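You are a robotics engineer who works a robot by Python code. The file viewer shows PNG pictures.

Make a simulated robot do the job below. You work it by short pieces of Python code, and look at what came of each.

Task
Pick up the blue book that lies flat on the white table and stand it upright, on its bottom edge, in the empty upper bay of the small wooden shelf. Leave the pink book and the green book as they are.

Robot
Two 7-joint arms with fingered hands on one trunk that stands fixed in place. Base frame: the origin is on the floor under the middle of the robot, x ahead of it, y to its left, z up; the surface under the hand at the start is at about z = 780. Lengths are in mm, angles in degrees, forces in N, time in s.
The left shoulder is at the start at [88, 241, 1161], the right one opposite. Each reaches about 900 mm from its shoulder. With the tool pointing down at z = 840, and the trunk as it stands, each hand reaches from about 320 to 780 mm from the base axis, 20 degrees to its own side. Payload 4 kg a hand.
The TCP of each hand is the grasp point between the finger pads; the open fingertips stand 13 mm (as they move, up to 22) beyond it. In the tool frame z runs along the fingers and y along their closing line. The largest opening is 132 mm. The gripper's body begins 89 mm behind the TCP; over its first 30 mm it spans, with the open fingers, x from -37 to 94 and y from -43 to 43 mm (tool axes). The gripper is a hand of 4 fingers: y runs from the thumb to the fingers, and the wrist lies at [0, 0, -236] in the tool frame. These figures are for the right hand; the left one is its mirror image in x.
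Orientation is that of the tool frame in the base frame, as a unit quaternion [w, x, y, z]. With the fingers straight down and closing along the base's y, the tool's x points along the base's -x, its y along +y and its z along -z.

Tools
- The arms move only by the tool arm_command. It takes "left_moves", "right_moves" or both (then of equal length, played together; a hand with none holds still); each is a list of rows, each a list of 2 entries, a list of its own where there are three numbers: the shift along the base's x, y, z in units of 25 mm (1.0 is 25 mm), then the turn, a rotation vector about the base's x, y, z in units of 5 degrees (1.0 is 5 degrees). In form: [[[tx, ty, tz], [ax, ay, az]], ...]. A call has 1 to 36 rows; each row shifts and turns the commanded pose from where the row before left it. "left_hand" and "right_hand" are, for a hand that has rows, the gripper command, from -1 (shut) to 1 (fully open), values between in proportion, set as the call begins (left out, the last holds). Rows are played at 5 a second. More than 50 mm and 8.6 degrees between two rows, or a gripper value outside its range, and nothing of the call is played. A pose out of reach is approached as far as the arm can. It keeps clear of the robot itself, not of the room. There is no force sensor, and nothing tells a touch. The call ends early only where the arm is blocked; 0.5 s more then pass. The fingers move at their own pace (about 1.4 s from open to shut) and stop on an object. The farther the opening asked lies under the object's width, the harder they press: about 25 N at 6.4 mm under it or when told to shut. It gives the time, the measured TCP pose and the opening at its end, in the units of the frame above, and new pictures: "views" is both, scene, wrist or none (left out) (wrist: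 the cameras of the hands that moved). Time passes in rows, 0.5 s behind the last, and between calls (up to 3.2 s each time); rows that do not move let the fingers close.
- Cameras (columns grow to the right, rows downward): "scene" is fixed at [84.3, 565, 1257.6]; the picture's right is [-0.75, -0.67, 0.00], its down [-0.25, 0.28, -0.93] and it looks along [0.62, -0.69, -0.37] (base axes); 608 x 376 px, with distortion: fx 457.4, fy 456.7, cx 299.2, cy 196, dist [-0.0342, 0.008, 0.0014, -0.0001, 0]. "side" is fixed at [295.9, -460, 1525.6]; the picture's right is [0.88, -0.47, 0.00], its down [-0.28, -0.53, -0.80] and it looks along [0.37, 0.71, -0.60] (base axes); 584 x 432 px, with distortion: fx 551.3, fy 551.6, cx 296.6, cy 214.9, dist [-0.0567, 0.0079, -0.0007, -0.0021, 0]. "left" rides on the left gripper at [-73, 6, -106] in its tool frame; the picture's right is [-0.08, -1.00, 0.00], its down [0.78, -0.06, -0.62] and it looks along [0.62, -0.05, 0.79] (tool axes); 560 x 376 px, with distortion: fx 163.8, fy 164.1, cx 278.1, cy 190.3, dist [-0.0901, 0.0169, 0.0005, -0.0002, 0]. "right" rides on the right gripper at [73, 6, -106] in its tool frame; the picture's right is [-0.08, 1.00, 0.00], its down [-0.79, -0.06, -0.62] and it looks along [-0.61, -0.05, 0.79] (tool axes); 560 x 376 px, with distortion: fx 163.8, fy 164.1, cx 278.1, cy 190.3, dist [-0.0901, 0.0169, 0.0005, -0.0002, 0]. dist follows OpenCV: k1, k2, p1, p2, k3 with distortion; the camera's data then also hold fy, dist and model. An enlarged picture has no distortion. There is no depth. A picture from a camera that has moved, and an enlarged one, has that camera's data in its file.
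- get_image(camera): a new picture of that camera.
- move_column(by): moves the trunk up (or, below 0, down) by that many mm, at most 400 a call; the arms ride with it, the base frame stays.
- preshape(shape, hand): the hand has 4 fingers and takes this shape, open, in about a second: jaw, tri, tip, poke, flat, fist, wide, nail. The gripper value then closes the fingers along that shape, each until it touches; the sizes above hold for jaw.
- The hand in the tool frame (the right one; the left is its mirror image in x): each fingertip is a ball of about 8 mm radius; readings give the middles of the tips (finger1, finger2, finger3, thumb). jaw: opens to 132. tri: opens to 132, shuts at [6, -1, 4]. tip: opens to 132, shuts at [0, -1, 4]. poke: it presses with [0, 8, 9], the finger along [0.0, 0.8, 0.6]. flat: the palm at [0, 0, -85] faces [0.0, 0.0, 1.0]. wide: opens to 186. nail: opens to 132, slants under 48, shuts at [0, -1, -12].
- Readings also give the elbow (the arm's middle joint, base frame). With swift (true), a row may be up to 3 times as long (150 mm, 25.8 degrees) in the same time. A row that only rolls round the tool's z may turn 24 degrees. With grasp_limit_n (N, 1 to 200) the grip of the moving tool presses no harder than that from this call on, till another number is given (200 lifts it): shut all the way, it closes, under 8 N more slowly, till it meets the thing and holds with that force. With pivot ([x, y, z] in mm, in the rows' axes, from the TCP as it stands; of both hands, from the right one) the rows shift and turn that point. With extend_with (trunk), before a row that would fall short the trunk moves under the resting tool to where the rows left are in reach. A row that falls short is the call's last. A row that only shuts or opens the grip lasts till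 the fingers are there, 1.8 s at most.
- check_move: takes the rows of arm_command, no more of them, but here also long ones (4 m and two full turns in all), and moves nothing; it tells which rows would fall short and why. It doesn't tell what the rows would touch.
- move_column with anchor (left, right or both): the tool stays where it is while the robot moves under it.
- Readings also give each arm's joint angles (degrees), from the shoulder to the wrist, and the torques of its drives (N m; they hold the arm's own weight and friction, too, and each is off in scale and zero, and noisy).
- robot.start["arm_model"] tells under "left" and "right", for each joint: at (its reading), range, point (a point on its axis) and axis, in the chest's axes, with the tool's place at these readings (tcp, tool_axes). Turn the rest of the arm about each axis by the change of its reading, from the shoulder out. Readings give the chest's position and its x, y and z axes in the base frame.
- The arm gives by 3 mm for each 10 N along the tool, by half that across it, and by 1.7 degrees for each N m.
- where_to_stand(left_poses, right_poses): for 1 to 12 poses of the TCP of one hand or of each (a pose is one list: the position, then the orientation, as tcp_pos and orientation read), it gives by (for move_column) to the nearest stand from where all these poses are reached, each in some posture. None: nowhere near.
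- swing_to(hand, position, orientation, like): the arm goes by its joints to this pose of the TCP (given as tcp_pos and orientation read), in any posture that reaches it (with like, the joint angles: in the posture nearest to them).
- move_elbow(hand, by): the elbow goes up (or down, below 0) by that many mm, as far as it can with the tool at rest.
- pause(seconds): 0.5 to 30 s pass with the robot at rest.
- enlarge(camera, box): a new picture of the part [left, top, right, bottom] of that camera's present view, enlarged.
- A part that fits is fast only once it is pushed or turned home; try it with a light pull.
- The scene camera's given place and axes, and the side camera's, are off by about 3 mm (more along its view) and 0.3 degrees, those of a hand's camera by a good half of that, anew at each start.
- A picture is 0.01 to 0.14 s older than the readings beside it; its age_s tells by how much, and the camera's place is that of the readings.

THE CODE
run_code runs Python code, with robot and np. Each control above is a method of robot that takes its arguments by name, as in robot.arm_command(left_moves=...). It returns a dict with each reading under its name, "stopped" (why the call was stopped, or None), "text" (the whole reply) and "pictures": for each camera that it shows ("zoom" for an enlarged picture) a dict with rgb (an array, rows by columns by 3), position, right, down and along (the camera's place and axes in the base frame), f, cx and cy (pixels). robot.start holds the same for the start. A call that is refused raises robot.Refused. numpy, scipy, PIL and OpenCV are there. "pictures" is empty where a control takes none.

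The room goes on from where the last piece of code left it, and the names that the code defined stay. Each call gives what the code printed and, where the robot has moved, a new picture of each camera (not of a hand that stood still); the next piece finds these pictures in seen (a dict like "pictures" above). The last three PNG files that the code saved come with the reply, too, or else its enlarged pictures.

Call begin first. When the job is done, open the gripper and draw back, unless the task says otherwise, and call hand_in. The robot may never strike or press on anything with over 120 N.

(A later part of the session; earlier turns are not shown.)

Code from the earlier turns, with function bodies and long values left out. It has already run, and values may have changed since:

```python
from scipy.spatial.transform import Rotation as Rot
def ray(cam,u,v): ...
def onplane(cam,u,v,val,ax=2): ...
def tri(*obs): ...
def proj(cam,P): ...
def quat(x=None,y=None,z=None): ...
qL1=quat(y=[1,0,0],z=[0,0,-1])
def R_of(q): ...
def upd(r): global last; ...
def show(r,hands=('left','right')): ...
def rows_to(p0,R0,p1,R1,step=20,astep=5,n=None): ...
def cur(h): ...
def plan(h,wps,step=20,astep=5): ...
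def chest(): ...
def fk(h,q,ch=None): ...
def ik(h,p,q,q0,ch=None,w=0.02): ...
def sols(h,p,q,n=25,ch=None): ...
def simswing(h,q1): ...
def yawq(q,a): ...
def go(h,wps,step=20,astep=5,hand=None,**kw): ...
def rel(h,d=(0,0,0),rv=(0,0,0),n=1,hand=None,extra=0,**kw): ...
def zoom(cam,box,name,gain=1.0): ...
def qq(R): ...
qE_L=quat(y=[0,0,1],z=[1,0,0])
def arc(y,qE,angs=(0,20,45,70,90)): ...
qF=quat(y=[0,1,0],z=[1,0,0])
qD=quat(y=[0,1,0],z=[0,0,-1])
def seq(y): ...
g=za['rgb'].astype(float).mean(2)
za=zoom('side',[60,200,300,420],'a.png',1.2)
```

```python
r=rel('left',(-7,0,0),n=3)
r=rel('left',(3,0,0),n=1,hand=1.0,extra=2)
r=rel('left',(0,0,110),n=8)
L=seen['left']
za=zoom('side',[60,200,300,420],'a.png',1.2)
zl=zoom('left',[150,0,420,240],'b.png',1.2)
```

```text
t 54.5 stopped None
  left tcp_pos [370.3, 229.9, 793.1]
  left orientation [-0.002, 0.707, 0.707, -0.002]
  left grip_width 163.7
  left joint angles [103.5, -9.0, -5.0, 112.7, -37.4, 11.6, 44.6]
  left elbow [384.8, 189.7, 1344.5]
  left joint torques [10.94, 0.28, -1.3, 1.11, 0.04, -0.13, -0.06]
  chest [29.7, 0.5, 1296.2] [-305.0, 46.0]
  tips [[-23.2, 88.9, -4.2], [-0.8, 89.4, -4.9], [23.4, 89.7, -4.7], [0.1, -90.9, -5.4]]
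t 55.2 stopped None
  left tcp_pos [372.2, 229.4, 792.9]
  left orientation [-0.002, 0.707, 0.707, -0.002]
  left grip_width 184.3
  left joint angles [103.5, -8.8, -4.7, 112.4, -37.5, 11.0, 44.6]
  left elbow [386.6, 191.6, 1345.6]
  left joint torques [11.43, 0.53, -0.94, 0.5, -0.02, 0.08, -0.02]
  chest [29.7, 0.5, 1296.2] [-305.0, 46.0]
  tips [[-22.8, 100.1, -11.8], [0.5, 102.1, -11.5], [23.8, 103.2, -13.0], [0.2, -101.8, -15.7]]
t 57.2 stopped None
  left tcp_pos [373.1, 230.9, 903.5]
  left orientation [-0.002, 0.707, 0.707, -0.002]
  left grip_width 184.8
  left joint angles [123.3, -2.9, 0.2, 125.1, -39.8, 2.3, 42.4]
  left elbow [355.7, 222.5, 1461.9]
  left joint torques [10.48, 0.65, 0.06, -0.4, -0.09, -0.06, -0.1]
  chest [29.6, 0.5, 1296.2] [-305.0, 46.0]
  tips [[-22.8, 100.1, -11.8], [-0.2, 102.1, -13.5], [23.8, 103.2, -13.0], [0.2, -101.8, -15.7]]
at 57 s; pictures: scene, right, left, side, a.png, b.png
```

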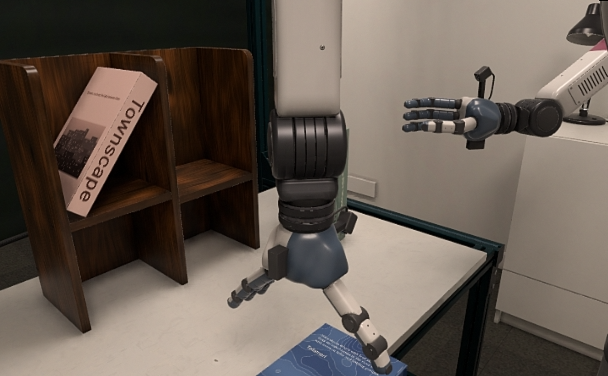

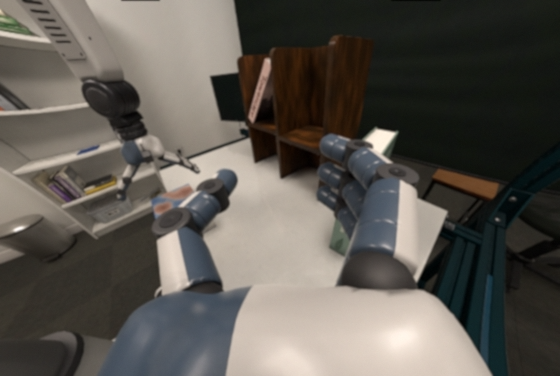

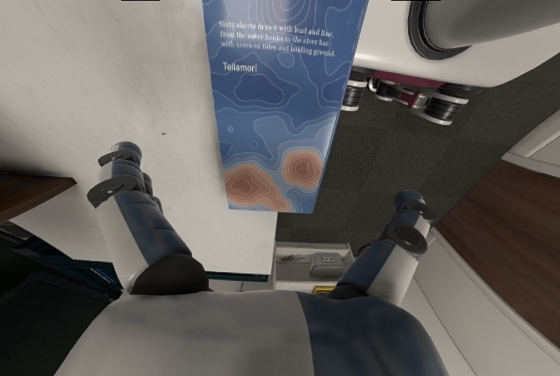

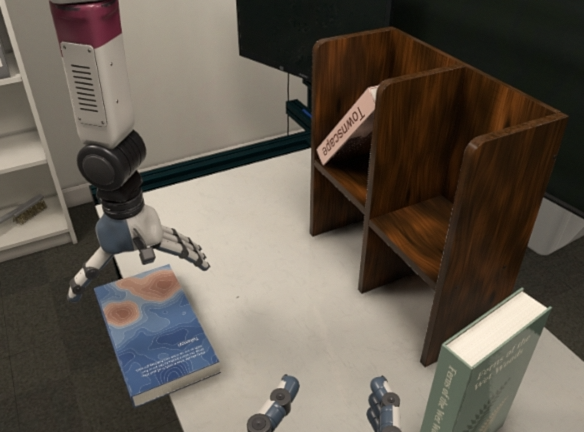

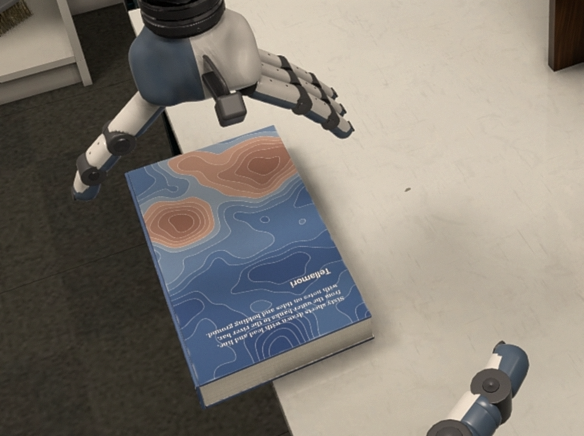

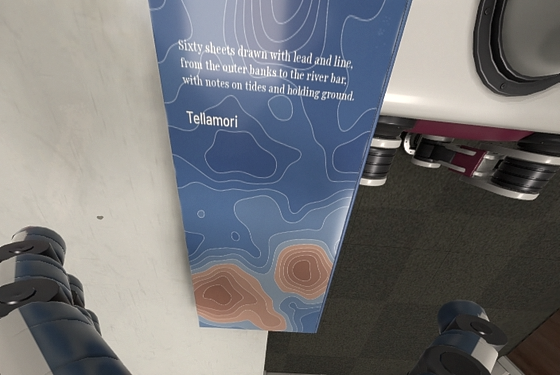

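```python
for uv,zz in [((204,407),777),((374,337),777),((198,386),807),((372,316),807),((125,173),807),((275,126),807)]:
    print(onplane(za,*uv,zz))
print(tri((za,125,173),(zl,317,332)),tri((za,275,126),(zl,199,327)))
print('edge',onplane(zl,267,335,777),onplane(zl,264,370,777))
r=upd(robot.preshape(shape='jaw',hand='left'))
r=go('left',[([463,240,950],qL1)],hand=-0.5)
qa,e=ik('left',np.array([463,240,950.]),qL1,np.array([95,50,65,115,78,68,-119.]));print(qa,e)
simswing('left',qa)
```

```text
[306.   97.7 777. ]
[449.1  97.3 777. ]
[306.2  95.8 807. ]
[449.1  95.2 807. ]
[304.1 358.6 807. ]
[449.1 356.4 807. ]
(array([303.8, 354.3, 812.4]), [1.2, 1.2]) (array([453.7, 376.6, 791.6]), [2.1, 2.1])
edge [362.1 403.  777. ] [360.8 489.  777. ]
t 59.8 stopped None
  left tcp_pos [463.0, 238.0, 951.0]
  left orientation [0.002, 0.706, 0.708, 0.001]
  left grip_width 45.6
  left joint angles [126.9, 10.6, 8.5, 110.7, -39.6, -20.7, 34.5]
  left elbow [340.4, 299.4, 1474.1]
  left joint torques [12.02, -0.41, 1.29, -1.87, -0.08, 0.07, -0.01]
  chest [29.7, 0.4, 1296.2] [-305.0, 46.0]
[  94.    49.5   66.   110.3   84.9   69.4 -118.8] 0.0019948626128082725
0.0 [462. 240. 951.] wrist [ 461.  240. 1187.] elbow [ 339.  300. 1474.]
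0.1 [476. 168. 945.] wrist [ 457.  226. 1174.] elbow [ 345.  320. 1456.]
0.2 [500. 117. 954.] wrist [ 454.  214. 1164.] elbow [ 348.  340. 1437.]
0.3 [531.  90. 968.] wrist [ 452.  204. 1159.] elbow [ 350.  359. 1418.]
0.4 [561.  86. 980.] wrist [ 451.  198. 1157.] elbow [ 349.  379. 1399.]
0.5 [582. 103. 985.] wrist [ 451.  195. 1158.] elbow [ 345.  397. 1380.]
0.6 [591. 133. 980.] wrist [ 452.  196. 1161.] elbow [ 340.  416. 1362.]
0.7 [581. 167. 969.] wrist [ 454.  201. 1166.] elbow [ 331.  434. 1345.]
0.8 [555. 199. 957.] wrist [ 457.  210. 1172.] elbow [ 321.  451. 1328.]
0.9 [514. 224. 948.] wrist [ 460.  223. 1179.] elbow [ 309.  468. 1314.]
1.0 [463. 240. 950.] wrist [ 463.  240. 1186.] elbow [ 294.  484. 1300.]
at 60 s; pictures: scene, left, side
```

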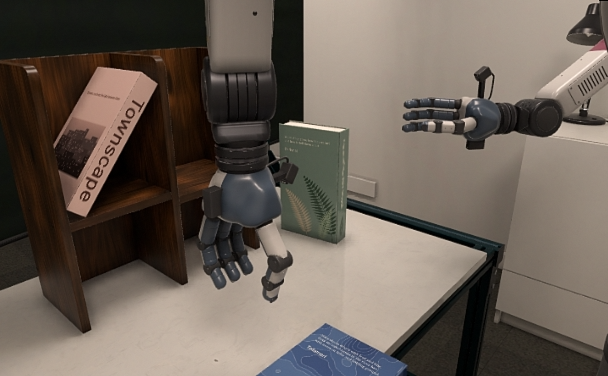

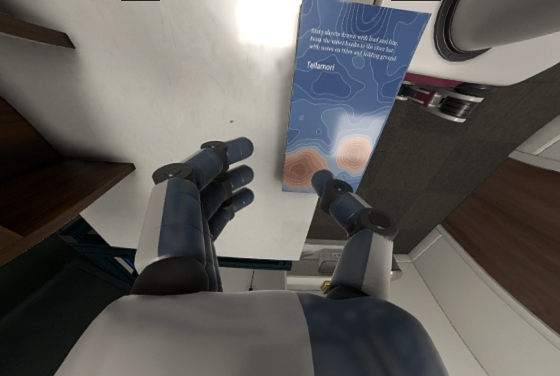

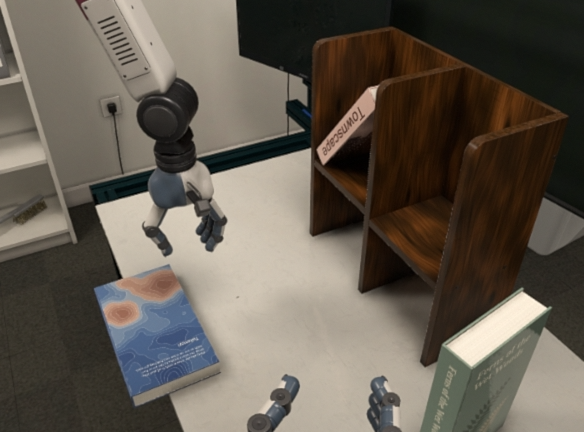

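```python
r=upd(robot.swing_to(hand='left',position=[463,240,950],orientation=qL1,like=[float(a) for a in qa]));show(r,('left',))
def pit(a): return qq(Rot.from_euler('y',a,degrees=True)*R_of(qE_L))
yb=227
W_in=[([430,yb,885],pit(65)),([375,yb,865],pit(45)),([310,yb,850],pit(28)),([270,yb,825],pit(12)),([270,yb,792],pit(0))]
A=arc(yb,qE_L)
W2=[([342,yb,792],pit(0))]+[(a[:3],a[3:]) for a in A[1:]]+[([463,yb,850],qL1),([500,yb,980],qL1),([520,yb-50,1000],qD),([620,52,1120],qF),([826,52,1100],qF),([826,52,1086],qF),([680,52,1086],qF)]
print(robot.check_move(left_moves=plan('left',W_in+W2,step=1000,astep=1000))['text'])
```

```text
t 63.2 stopped None
  left tcp_pos [462.6, 239.9, 949.9]
  left orientation [0.0, 0.707, 0.707, 0.001]
  left grip_width 33.3
  left joint angles [95.7, 49.0, 63.3, 110.5, 85.4, 67.7, -118.5]
  left elbow [294.5, 481.8, 1308.0]
  left joint torques [10.81, -0.54, 7.44, 0.53, -0.07, -0.1, 0.06]
  chest [30.3, -0.4, 1298.0] [-305.0, 46.0]
every row is in reach
left fingertips at the last pose, as now bent (base frame): [[685.0, 76.0, 1109.0], [685.0, 76.0, 1086.0], [685.0, 76.0, 1063.0], [683.0, 26.0, 1086.0]]
at 63 s; pictures: scene, left, side
```

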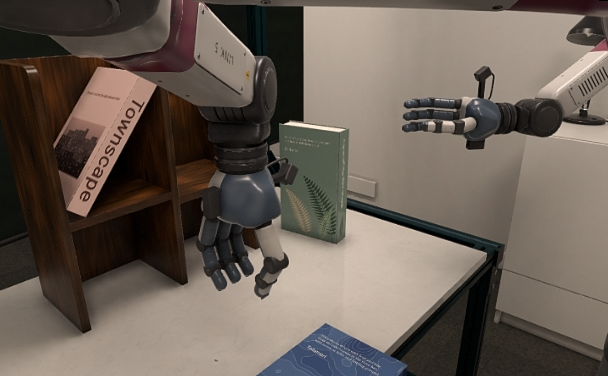

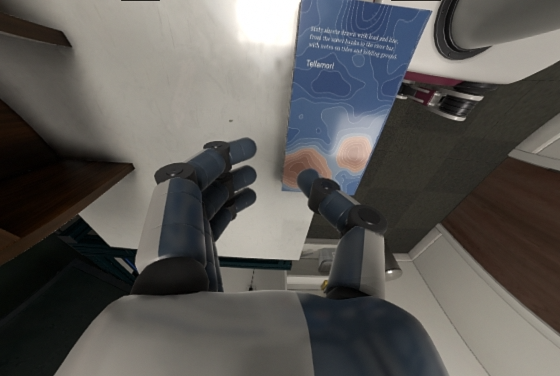

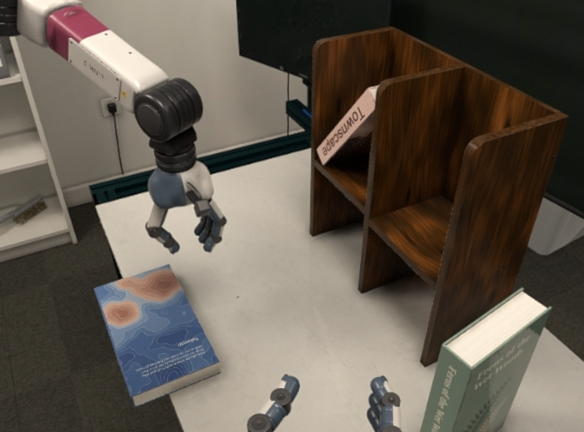

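```python
W_in=[([435,yb,895],pit(67)),([375,yb,872],pit(46)),([305,yb,858],pit(29)),([262,yb,828],pit(13)),([262,yb,792],pit(0))]
t=robot.check_move(left_moves=plan('left',W_in,step=1000,astep=1000))['text'];print(t)
if t.startswith('every'):
    r=go('left',W_in[:3],step=15,astep=4)
```

```text
every row is in reach
left fingertips at the last pose, as now bent (base frame): [[267.0, 204.0, 816.0], [267.0, 227.0, 816.0], [267.0, 250.0, 816.0], [265.0, 227.0, 766.0]]
t 67.1 stopped None
  left tcp_pos [305.3, 227.6, 857.3]
  left orientation [0.358, 0.609, 0.61, 0.357]
  left grip_width 33.3
  left joint angles [49.0, 47.9, 42.7, 131.4, -43.3, 100.3, -57.6]
  left elbow [219.8, 485.5, 1119.6]
  left joint torques [4.41, 2.81, 2.1, 5.67, -0.55, 0.54, -0.01]
  chest [30.4, -0.3, 1297.8] [-309.0, 42.0]
at 67 s; pictures: scene, left, side
```

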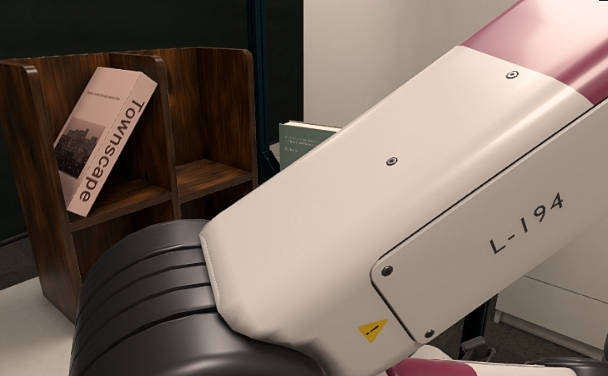

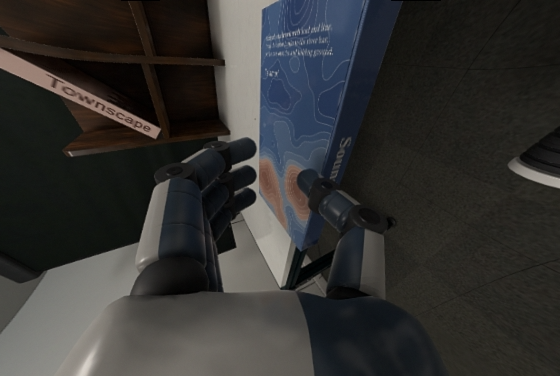

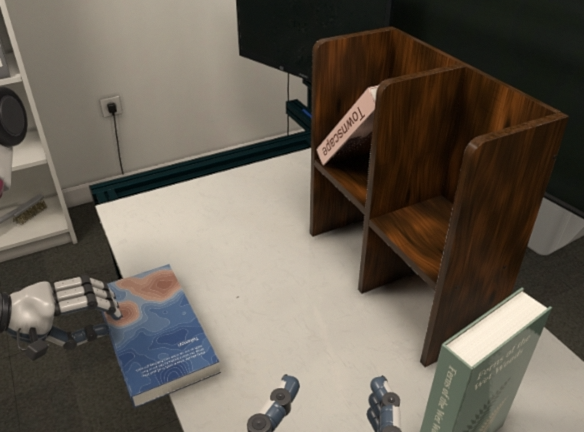

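```python
r=go('left',W_in[3:],step=12,astep=4)
r=rel('left',hand=0.05,extra=3)
zl=zoom('left',[150,0,420,290],'b.png',1.4)
```

```text
t 69.4 stopped None
  left tcp_pos [262.6, 226.7, 793.6]
  left orientation [0.501, 0.498, 0.499, 0.502]
  left grip_width 33.3
  left joint angles [18.7, 36.7, 57.9, 90.6, -74.6, 110.5, -47.0]
  left elbow [128.1, 427.0, 1017.7]
  left joint torques [1.99, 3.5, 0.16, 4.68, -0.54, 0.64, -0.04]
  chest [30.4, -0.3, 1298.3] [-309.0, 42.0]
t 71.0 stopped None
  left tcp_pos [262.5, 226.7, 793.6]
  left orientation [0.5, 0.499, 0.5, 0.501]
  left grip_width 68.0
  left joint angles [18.8, 36.7, 57.8, 90.8, -74.5, 110.4, -47.0]
  left elbow [127.4, 428.3, 1018.9]
  left joint torques [2.06, 3.11, 0.4, 4.68, -0.57, 0.73, 0.02]
  chest [30.3, -0.3, 1298.3] [-309.0, 42.0]
  tips [[-23.2, 42.1, 5.1], [-0.2, 42.7, 4.8], [22.9, 43.6, 5.1], [-0.1, -43.4, 2.3]]
at 71 s; pictures: scene, left, side, b.png
```

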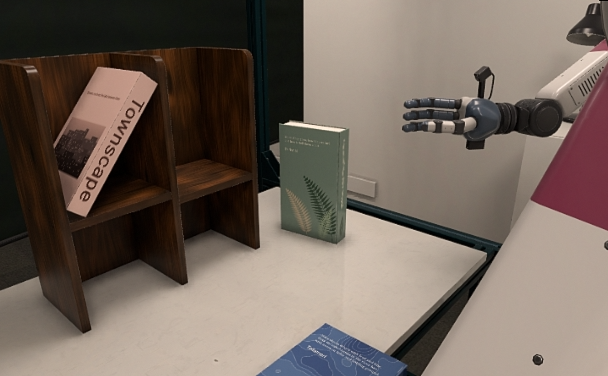

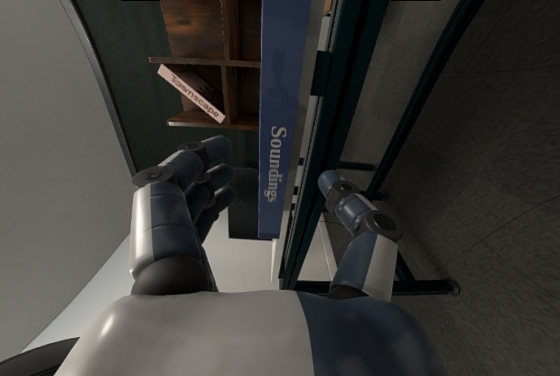

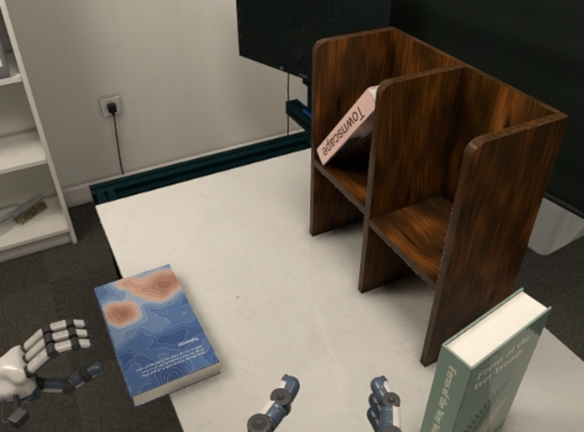

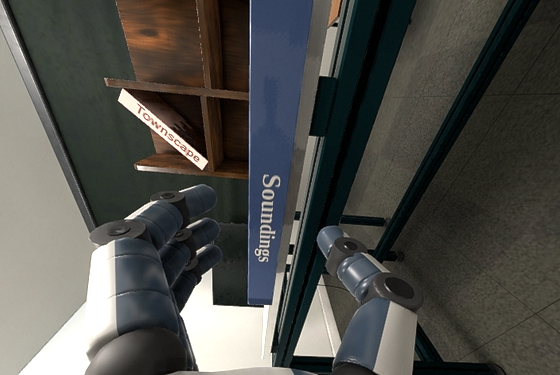

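```python
for uv in [(251,5),(249,150),(248,302),(305,5),(288,150),(271,304)]:
    print(onplane(zl,*uv,305.5,0))
print('table top edge',onplane(zl,264,340,360.5,0),onplane(zl,270,340,360.5,0))
r=rel('left',(50,0,-1.5),n=6)
zl=zoom('left',[150,0,420,290],'b.png',1.4)
```

```text
[305.5 117.3 811.3]
[305.5 182.4 811.8]
[305.5 358.7 811.8]
[305.5 115.3 784.5]
[305.5 180.2 784.2]
[305.5 360.4 782. ]
table top edge [360.5 568.5 781.2] [360.5 567.4 768. ]
t 72.7 stopped None
  left tcp_pos [311.2, 226.7, 791.5]
  left orientation [0.5, 0.499, 0.5, 0.501]
  left grip_width 68.1
  left joint angles [18.6, 39.1, 66.9, 90.7, -75.7, 101.3, -47.3]
  left elbow [128.0, 432.7, 1026.6]
  left joint torques [2.87, 3.66, 1.17, 4.76, -0.57, 0.64, 0.03]
  chest [30.2, -0.3, 1297.7] [-309.0, 42.0]
  tips [[-23.2, 42.1, 5.1], [-0.2, 42.7, 4.8], [22.9, 43.6, 5.1], [-0.1, -43.4, 2.3]]
at 73 s; pictures: scene, left, side, b.png
```

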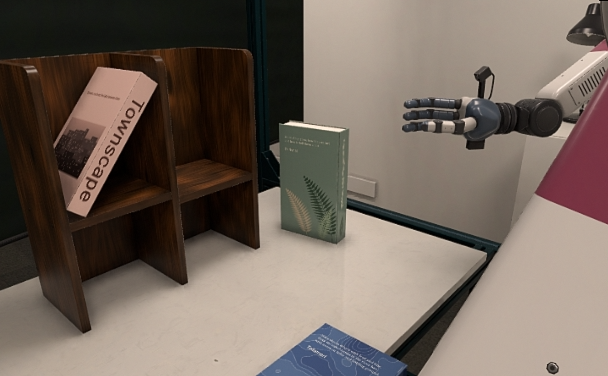

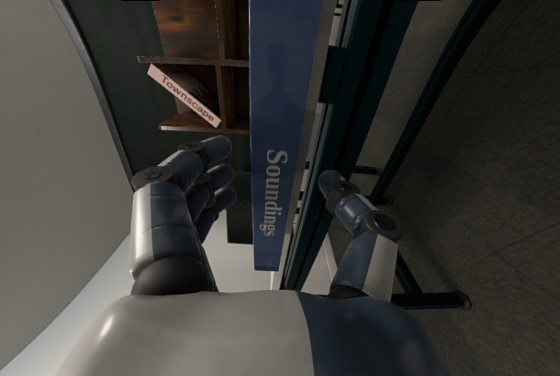

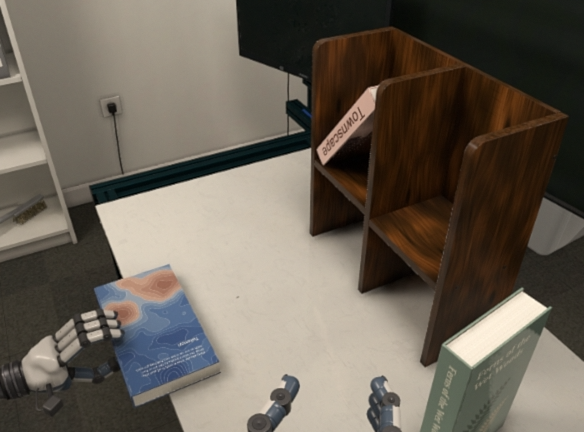

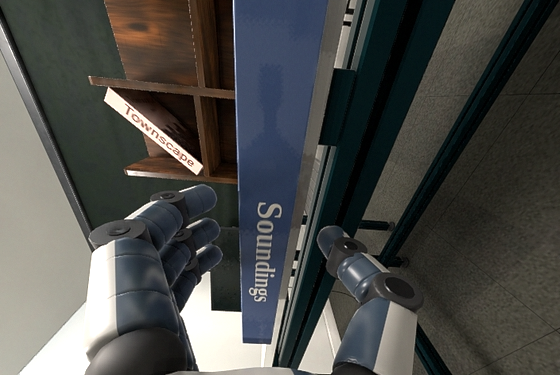

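```python
for uv in [(233,5),(238,170),(243,342),(326,5),(296,170),(272,344)]:
    print(onplane(zl,*uv,305.5,0))
r=rel('left',(30,0,6),n=5)
r=rel('left',hand=-0.3,extra=2)
zl=zoom('left',[170,60,400,290],'b.png',1.6)
za=zoom('side',[30,250,200,400],'a.png',1.3)
```

```text
[305.5 128.6 811.5]
[305.5 181.3 811.4]
[305.5 361.5 811.3]
[305.5 126.3 780.7]
[305.5 179.  782.3]
[305.5 363.4 779.3]
t 74.1 stopped None
  left tcp_pos [342.5, 227.3, 799.1]
  left orientation [0.5, 0.499, 0.5, 0.501]
  left grip_width 68.1
  left joint angles [21.9, 39.6, 67.4, 91.7, -73.5, 98.7, -47.5]
  left elbow [143.5, 437.7, 1034.2]
  left joint torques [3.38, 3.79, 1.46, 4.76, -0.54, 0.64, -0.03]
  chest [30.4, -0.3, 1297.7] [-309.0, 42.0]
  tips [[-23.2, 42.1, 5.1], [-0.2, 42.7, 4.8], [22.9, 43.6, 5.1], [-0.1, -43.4, 2.3]]
t 75.7 stopped None
  left tcp_pos [342.1, 227.2, 799.0]
  left orientation [0.5, 0.499, 0.5, 0.501]
  left grip_width 47.0
  left joint angles [21.8, 39.6, 67.4, 91.7, -73.6, 98.7, -47.5]
  left elbow [143.5, 437.7, 1034.2]
  left joint torques [3.28, 3.73, 1.87, 4.49, -0.6, 0.68, 0.03]
  chest [30.3, -0.3, 1297.7] [-309.0, 42.0]
  tips [[-23.0, 31.4, 5.1], [0.4, 30.6, 4.8], [22.4, 30.5, 5.8], [-0.1, -33.3, 3.3]]
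at 76 s; pictures: scene, left, side, b.png, a.png
```

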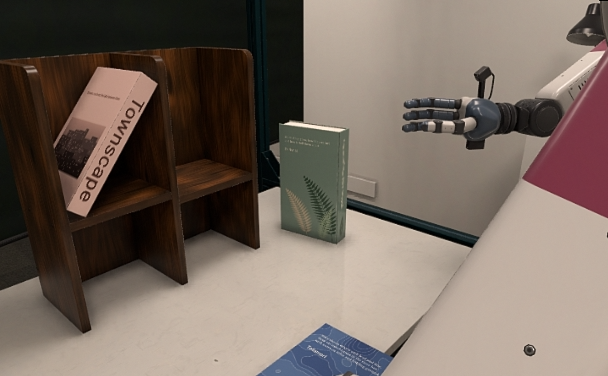

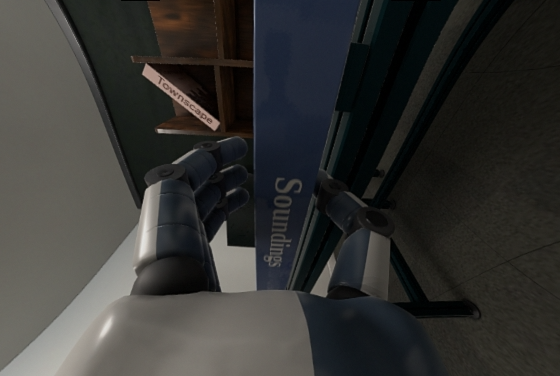

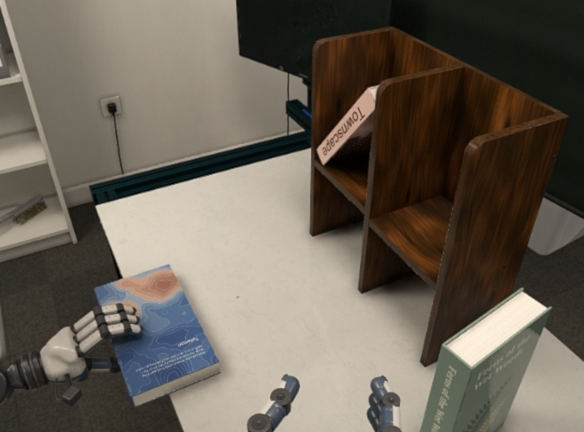

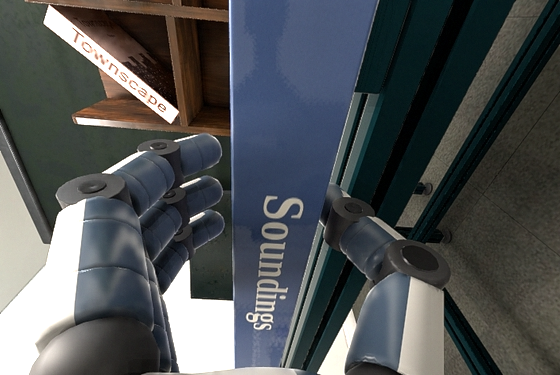

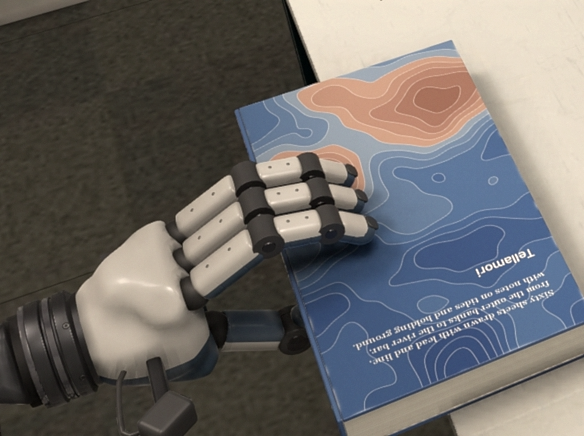

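```python
r=rel('left',hand=-1,extra=5)
tq0=np.array(r['left_joint torques'])
za=zoom('side',[30,230,250,420],'a.png',1.3)
piv=np.array([449,227,780.5])
def tilt(da,n,lift=0):
    p,R=cur('left')
    rows=[[[0,0,lift/n/25],[0,da/n/5,0]] for _ in range(n)]
    r=upd(robot.arm_command(left_moves=rows,pivot=[float(a) for a in piv-p]))
    if r['stopped'] or 'short' in r['text']: print(r['text'])
    show(r,('left',)); print('  tips',r['left_fingertips']); return r
r=tilt(12,6)
zb=zoom('side',[30,230,250,420],'b.png',1.3)
```

```text
t 78.3 stopped None
  left tcp_pos [342.2, 227.3, 798.8]
  left orientation [0.5, 0.499, 0.5, 0.501]
  left grip_width 27.9
  left joint angles [21.8, 39.6, 67.4, 91.6, -73.6, 98.7, -47.5]
  left elbow [143.5, 437.7, 1034.2]
  left joint torques [3.6, 3.38, 1.61, 4.57, -0.73, 0.87, -0.01]
  chest [30.4, -0.3, 1297.7] [-309.0, 42.0]
  tips [[-22.7, 19.6, 5.1], [0.2, 19.0, 4.7], [22.1, 19.7, 5.2], [-0.3, -23.7, 2.9]]
t 79.9 stopped None
  left tcp_pos [349.1, 224.9, 820.9]
  left orientation [0.445, 0.55, 0.548, 0.446]
  left grip_width 27.9
  left joint angles [25.7, 47.3, 68.3, 108.5, -64.6, 91.0, -56.3]
  left elbow [152.1, 473.7, 1067.2]
  left joint torques [4.08, 4.37, 2.38, 5.38, -0.94, 0.73, 0.04]
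  chest [30.4, -0.2, 1297.8] [-309.0, 42.0]
  tips [[-22.5, 18.9, 4.7], [-0.2, 18.1, 5.1], [22.8, 18.2, 4.8], [-0.3, -23.7, 2.9]]
at 80 s; pictures: scene, left, side, a.png, b.png
```

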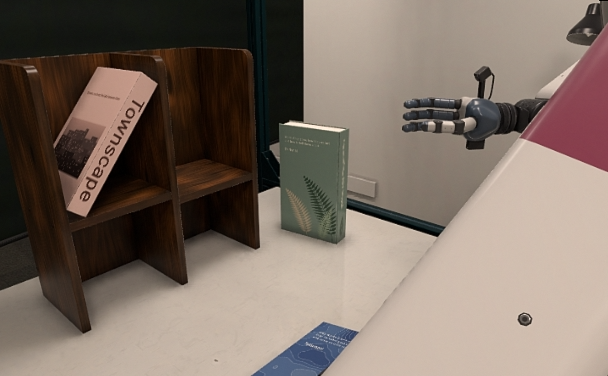

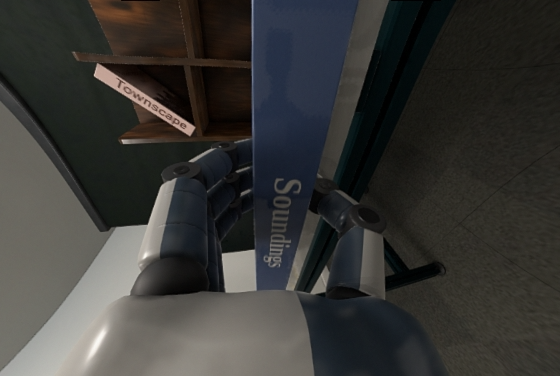

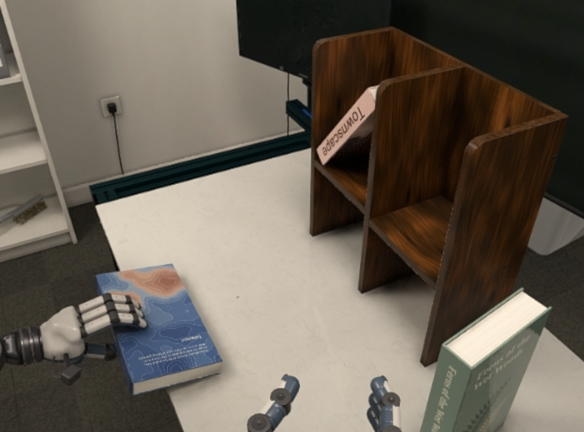

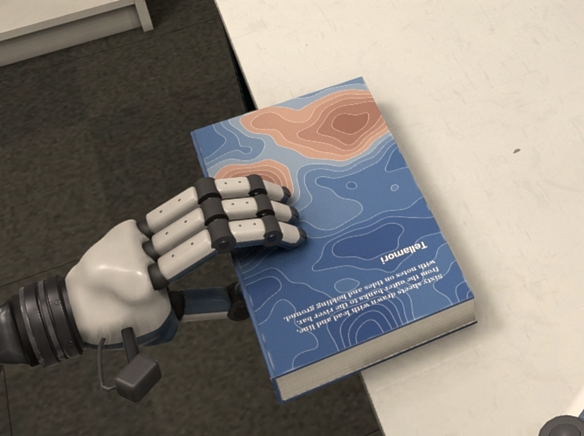

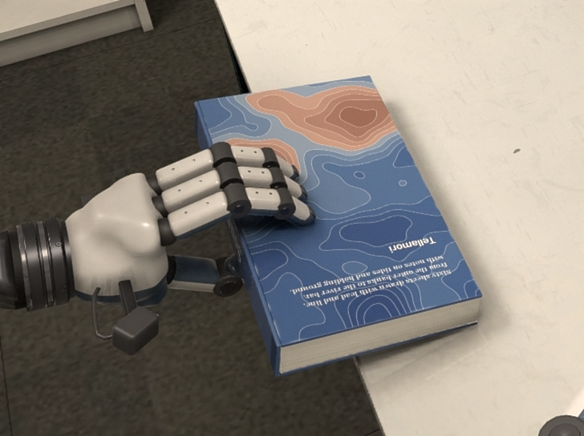

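```python
piv=np.array([450,226,780.5])
r=tilt(43,15)
zb=zoom('side',[60,180,300,420],'b.png',1.3)
```

```text
t 83.2 stopped None
  left tcp_pos [403.3, 226.8, 878.7]
  left orientation [0.213, 0.674, 0.674, 0.213]
  left grip_width 27.9
  left joint angles [52.2, 59.7, 80.5, 134.2, 9.1, 73.6, -87.8]
  left elbow [201.9, 522.2, 1169.9]
  left joint torques [6.85, 3.43, 6.29, 5.01, -0.69, -0.06, -0.02]
  chest [30.6, -0.2, 1297.8] [-309.0, 42.0]
  tips [[-22.5, 18.9, 4.7], [-0.2, 18.1, 5.1], [22.8, 18.2, 4.8], [-0.3, -23.7, 2.9]]
at 83 s; pictures: scene, left, side, b.png
```

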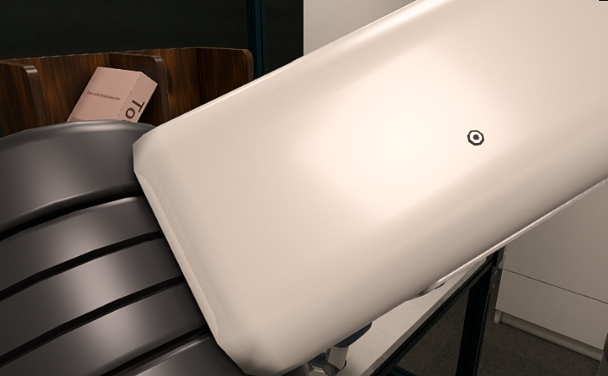

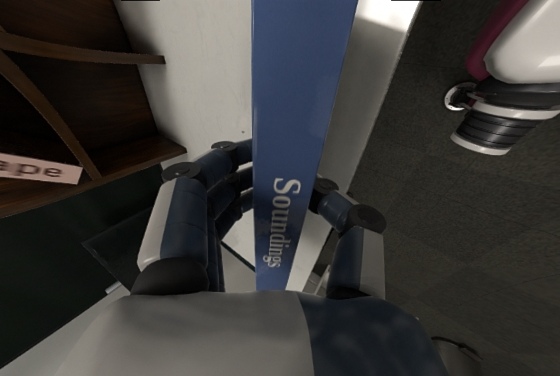

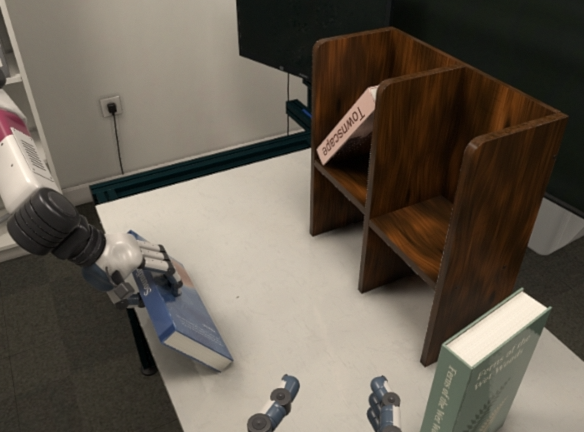

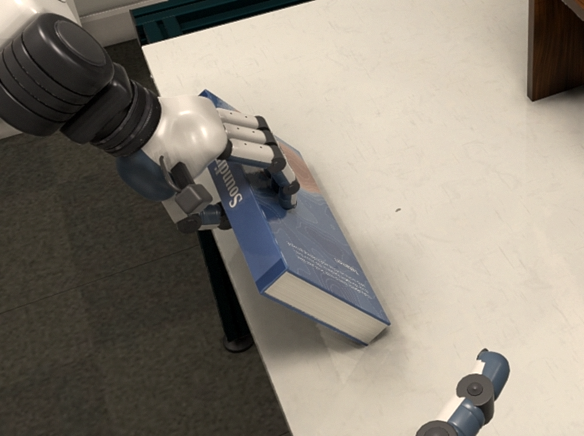

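```python
def ang(h='left'):
    p,R=cur(h); M=R.as_matrix(); return M
M=ang(); a_now=np.degrees(np.arctan2(-M[2,2],M[0,2])); print(a_now)
r=tilt(90-a_now,14)
print(ang().round(3).tolist())
zb=zoom('side',[90,180,330,420],'b.png',1.3)
zs=zoom('scene',[180,200,440,376],'a.png',1.5)
```

```text
54.924454372131144
t 86.5 stopped None
  left tcp_pos [467.8, 226.4, 887.8]
  left orientation [-0.001, 0.708, 0.706, 0.0]
  left grip_width 27.1
  left joint angles [68.9, 47.6, 87.8, 104.3, 71.5, 76.6, -121.1]
  left elbow [287.9, 473.1, 1206.6]
  left joint torques [11.44, 1.62, 8.5, 2.47, -0.02, -0.03, -0.02]
  chest [30.5, -1.1, 1299.4] [-309.0, 42.0]
  tips [[-22.5, 18.9, 4.7], [-0.2, 18.1, 5.1], [22.8, 18.2, 4.8], [0.5, -24.3, 2.3]]
[[0.003, 1.0, -0.001], [1.0, -0.003, 0.001], [0.001, -0.001, -1.0]]
at 87 s; pictures: scene, left, side, b.png, a.png
```

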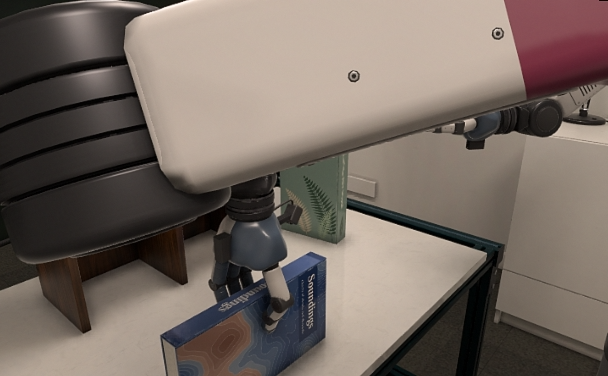

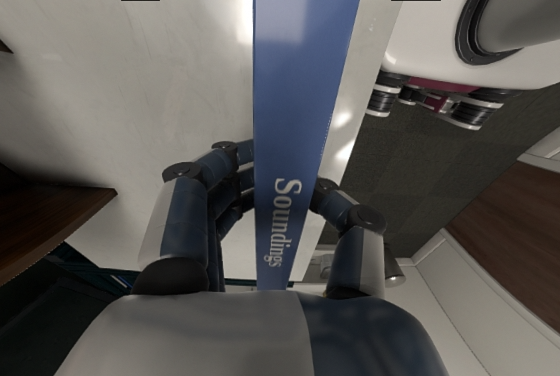

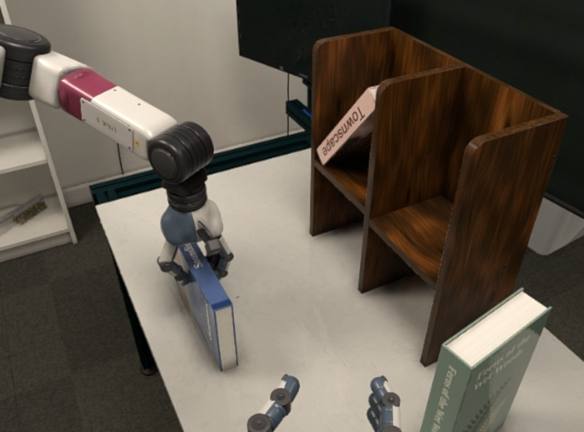

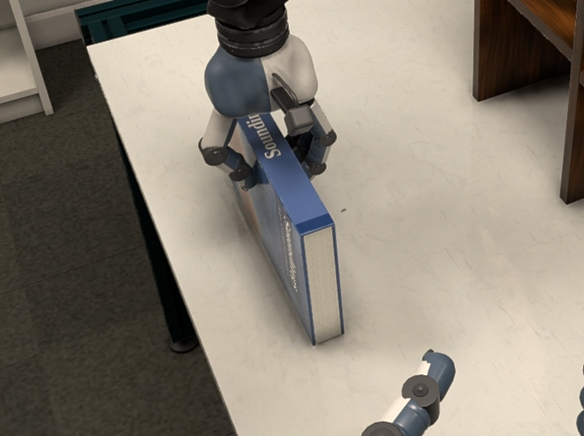

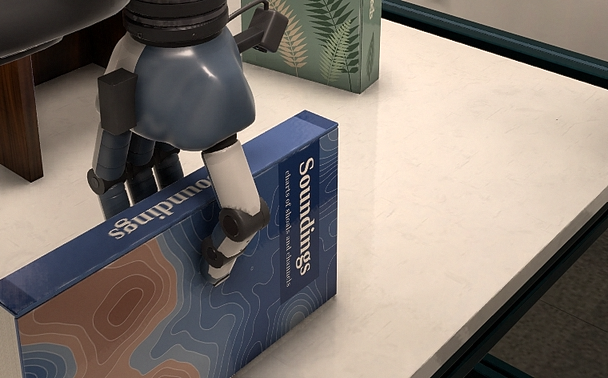

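```python
print('top near',tri((zb,302,234),(zs,338,124)))
print('top far',tri((zb,334,223),(zs,305,110)))
print('bot near',tri((zb,314,346),(zs,336,296)))
print(onplane(zb,314,346,777),onplane(zb,344,334,777))
print(onplane(zs,18,318,921),onplane(zs,338,124,921))
```

```text
top near (array([451.3,  95.4, 923.1]), [1.2, 1.2])
top far (array([480.3,  95.5, 923. ]), [0.2, 0.2])
bot near (array([449. ,  95.5, 777.6]), [1.1, 1.1])
[450.2  96.6 777. ] [479.6  96.2 777. ]
[449.  356.6 921. ] [452.   92.9 921. ]
at 87 s; pictures: none, as the robot has not moved
```

```python
r=rel('left',hand=-0.25,extra=4)
r=rel('left',(-1,-3,-26),n=6)
zb=zoom('side',[120,180,290,390],'b.png',1.3)
zs=zoom('scene',[180,200,440,376],'a.png',1.5)
```

```text
t 88.5 stopped None
  left tcp_pos [468.0, 226.4, 887.7]
  left orientation [-0.001, 0.708, 0.706, 0.0]
  left grip_width 49.2
  left joint angles [68.9, 47.6, 87.8, 104.3, 71.4, 76.6, -121.0]
  left elbow [287.9, 473.1, 1206.6]
  left joint torques [10.74, 1.92, 7.9, 2.44, -0.04, -0.05, -0.04]
  chest [30.5, -1.2, 1299.4] [-309.0, 42.0]
  tips [[-23.6, 32.1, 5.6], [0.0, 32.3, 5.3], [22.7, 32.7, 5.2], [0.0, -33.1, 4.1]]
t 90.0 stopped None
  left tcp_pos [466.6, 224.5, 860.2]
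  left orientation [-0.001, 0.708, 0.706, 0.0]
  left grip_width 49.2
  left joint angles [67.1, 46.1, 86.1, 101.9, 69.7, 73.8, -121.0]
  left elbow [290.1, 466.3, 1197.2]
  left joint torques [10.58, 1.72, 7.44, 2.61, -0.12, -0.13, -0.02]
  chest [30.6, -1.2, 1299.4] [-309.0, 42.0]
  tips [[-23.6, 32.1, 5.6], [0.0, 32.3, 5.3], [22.7, 32.7, 5.2], [0.0, -33.1, 4.1]]
at 90 s; pictures: scene, left, side, b.png, a.png
```

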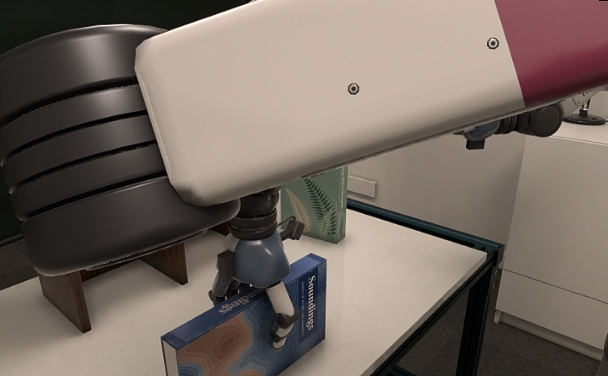

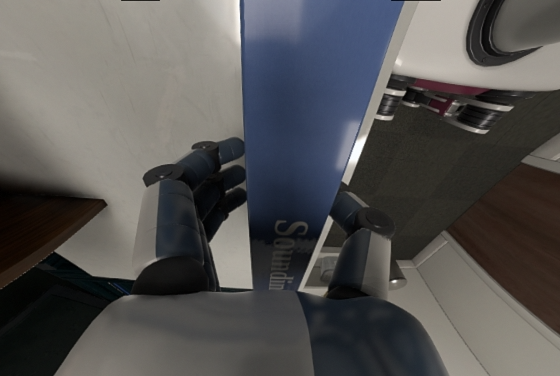

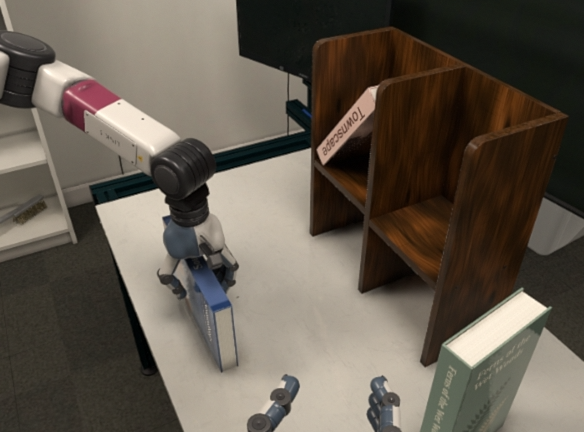

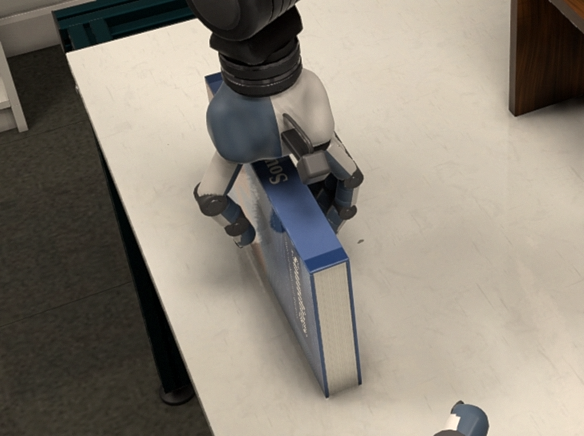

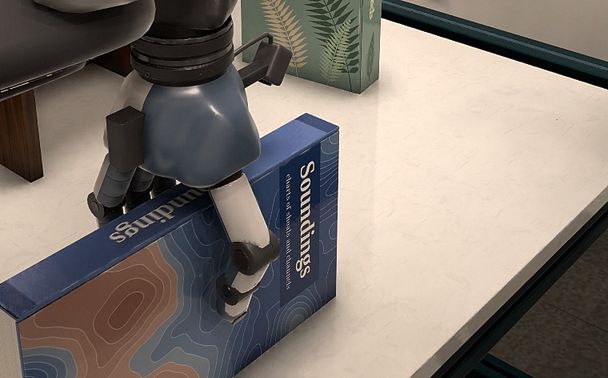

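```python
r=rel('left',hand=-1,extra=5)
grasp_pose=cur('left')
zs0=zoom('scene',[180,200,440,376],'c.png',1.5)
r=rel('left',(0,0,20),n=5,extra=2)
zb=zoom('side',[120,180,290,390],'b.png',1.3)
zs=zoom('scene',[180,200,440,376],'a.png',1.5)
```

```text
t 92.2 stopped None
  left tcp_pos [466.7, 224.7, 859.9]
  left orientation [-0.001, 0.708, 0.706, 0.001]
  left grip_width 27.7
  left joint angles [67.1, 46.1, 86.1, 101.9, 69.5, 73.8, -120.9]
  left elbow [290.6, 464.9, 1194.8]
  left joint torques [10.88, 2.18, 8.22, 2.63, 0.03, -0.08, -0.04]
  chest [30.7, -1.1, 1299.4] [-309.0, 42.0]
  tips [[-23.4, 17.2, 4.5], [-0.3, 17.4, 4.5], [23.2, 18.1, 5.6], [0.3, -25.2, 2.7]]
t 93.7 stopped None
  left tcp_pos [466.3, 224.1, 881.1]
  left orientation [-0.001, 0.708, 0.706, 0.0]
  left grip_width 27.7
  left joint angles [68.4, 47.2, 87.6, 104.1, 70.8, 76.2, -120.6]
  left elbow [290.7, 473.0, 1202.7]
  left joint torques [11.66, 1.97, 8.67, 3.05, 0.01, 0.03, -0.03]
  chest [31.6, -0.0, 1298.0] [-309.0, 42.0]
  tips [[-23.4, 17.2, 4.5], [-0.3, 17.4, 4.5], [23.2, 18.1, 5.6], [0.3, -25.2, 2.7]]
at 94 s; pictures: scene, left, side, c.png, b.png, a.png
```

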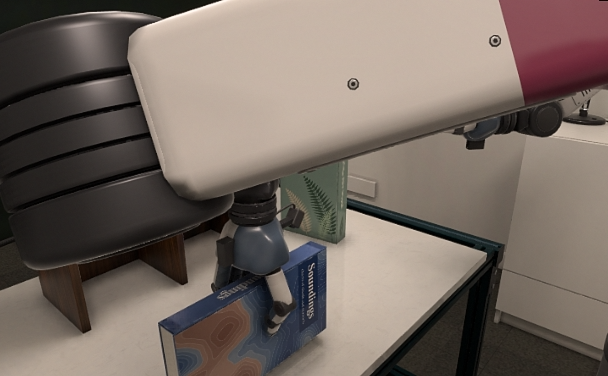

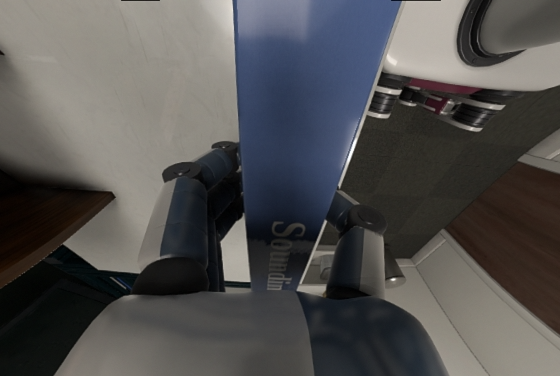

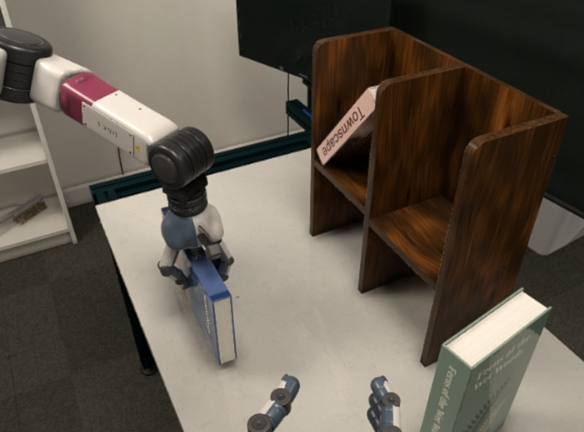

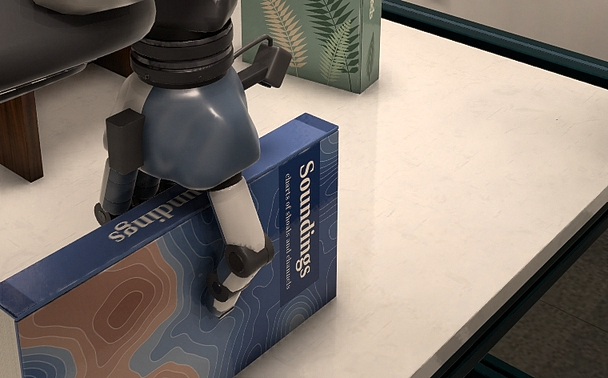

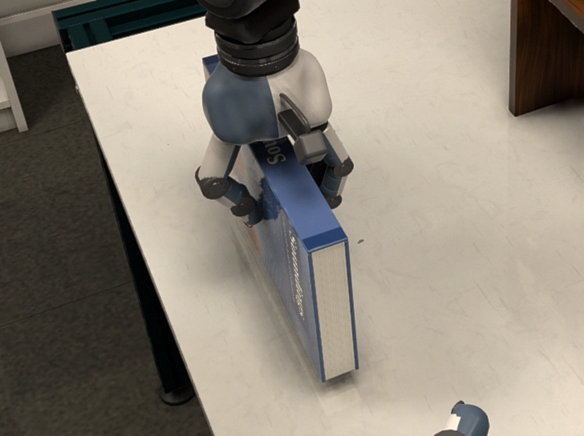

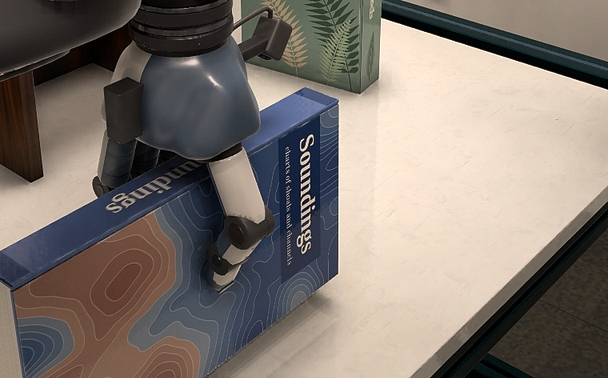

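```python
W=[([490,210,930],qL1),([550,150,980],qD),([590,100,1080],qF),([610,52,1112],qF)]
t=robot.check_move(left_moves=plan('left',W+[([820,52,1112],qF),([820,52,1090],qF),([690,52,1090],qF)],step=1000,astep=1000))['text'];print(t)
if t.startswith('every'):
    r=go('left',W[:2],step=10,astep=4)
    print(r['left_fingertips'])
```

```text
every row is in reach
left fingertips at the last pose, as now bent (base frame): [[695.0, 69.0, 1113.0], [695.0, 69.0, 1090.0], [695.0, 69.0, 1067.0], [693.0, 26.0, 1090.0]]
t 99.9 stopped None
  left tcp_pos [549.9, 149.7, 980.9]
  left orientation [-0.001, -0.001, 1.0, 0.001]
  left grip_width 27.7
  left joint angles [75.4, 31.7, 98.0, 88.7, 77.6, 90.0, -33.7]
  left elbow [348.2, 395.3, 1229.4]
  left joint torques [13.86, 0.64, 9.08, 1.84, -0.07, 0.02, 0.0]
  chest [31.6, -0.2, 1298.2] [-309.0, 42.0]
[[-23.4, 17.2, 4.5], [-0.3, 17.4, 4.5], [23.2, 18.1, 5.6], [0.3, -25.2, 2.7]]
at 100 s; pictures: scene, left, side
```

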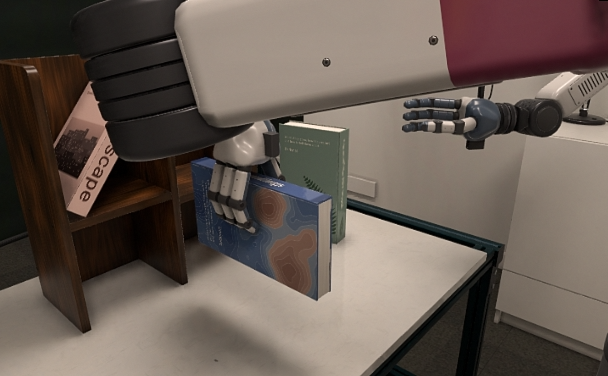

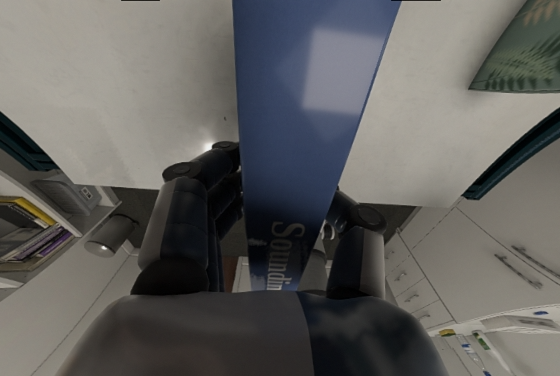

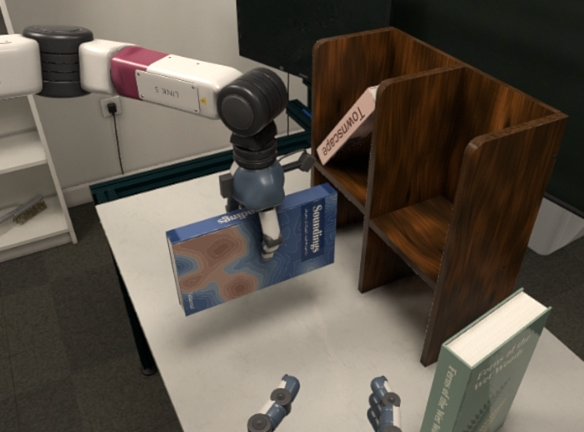

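```python
r=go('left',[([570,100,1080],qF),([630,56,1112],qF)],step=10,astep=4)
print(r['left_fingertips'])
zb=zoom('side',[230,40,530,340],'b.png',1.3)
zs=zoom('scene',[100,20,400,260],'a.png',1.5)
```

```text
t 106.6 stopped None
  left tcp_pos [632.3, 53.4, 1110.7]
  left orientation [0.708, 0.0, 0.706, -0.001]
  left grip_width 27.6
  left joint angles [68.7, 25.7, 81.8, 108.7, -25.0, 86.5, 9.9]
  left elbow [349.0, 363.4, 1175.9]
  left joint torques [12.91, -0.06, 8.89, 3.15, -1.17, 0.2, 0.05]
  chest [31.6, -0.1, 1297.8] [-309.0, 42.0]
[[-23.4, 17.2, 4.5], [-0.3, 17.4, 4.5], [23.2, 18.1, 5.6], [0.3, -25.2, 2.7]]
at 107 s; pictures: scene, left, side, b.png, a.png
```

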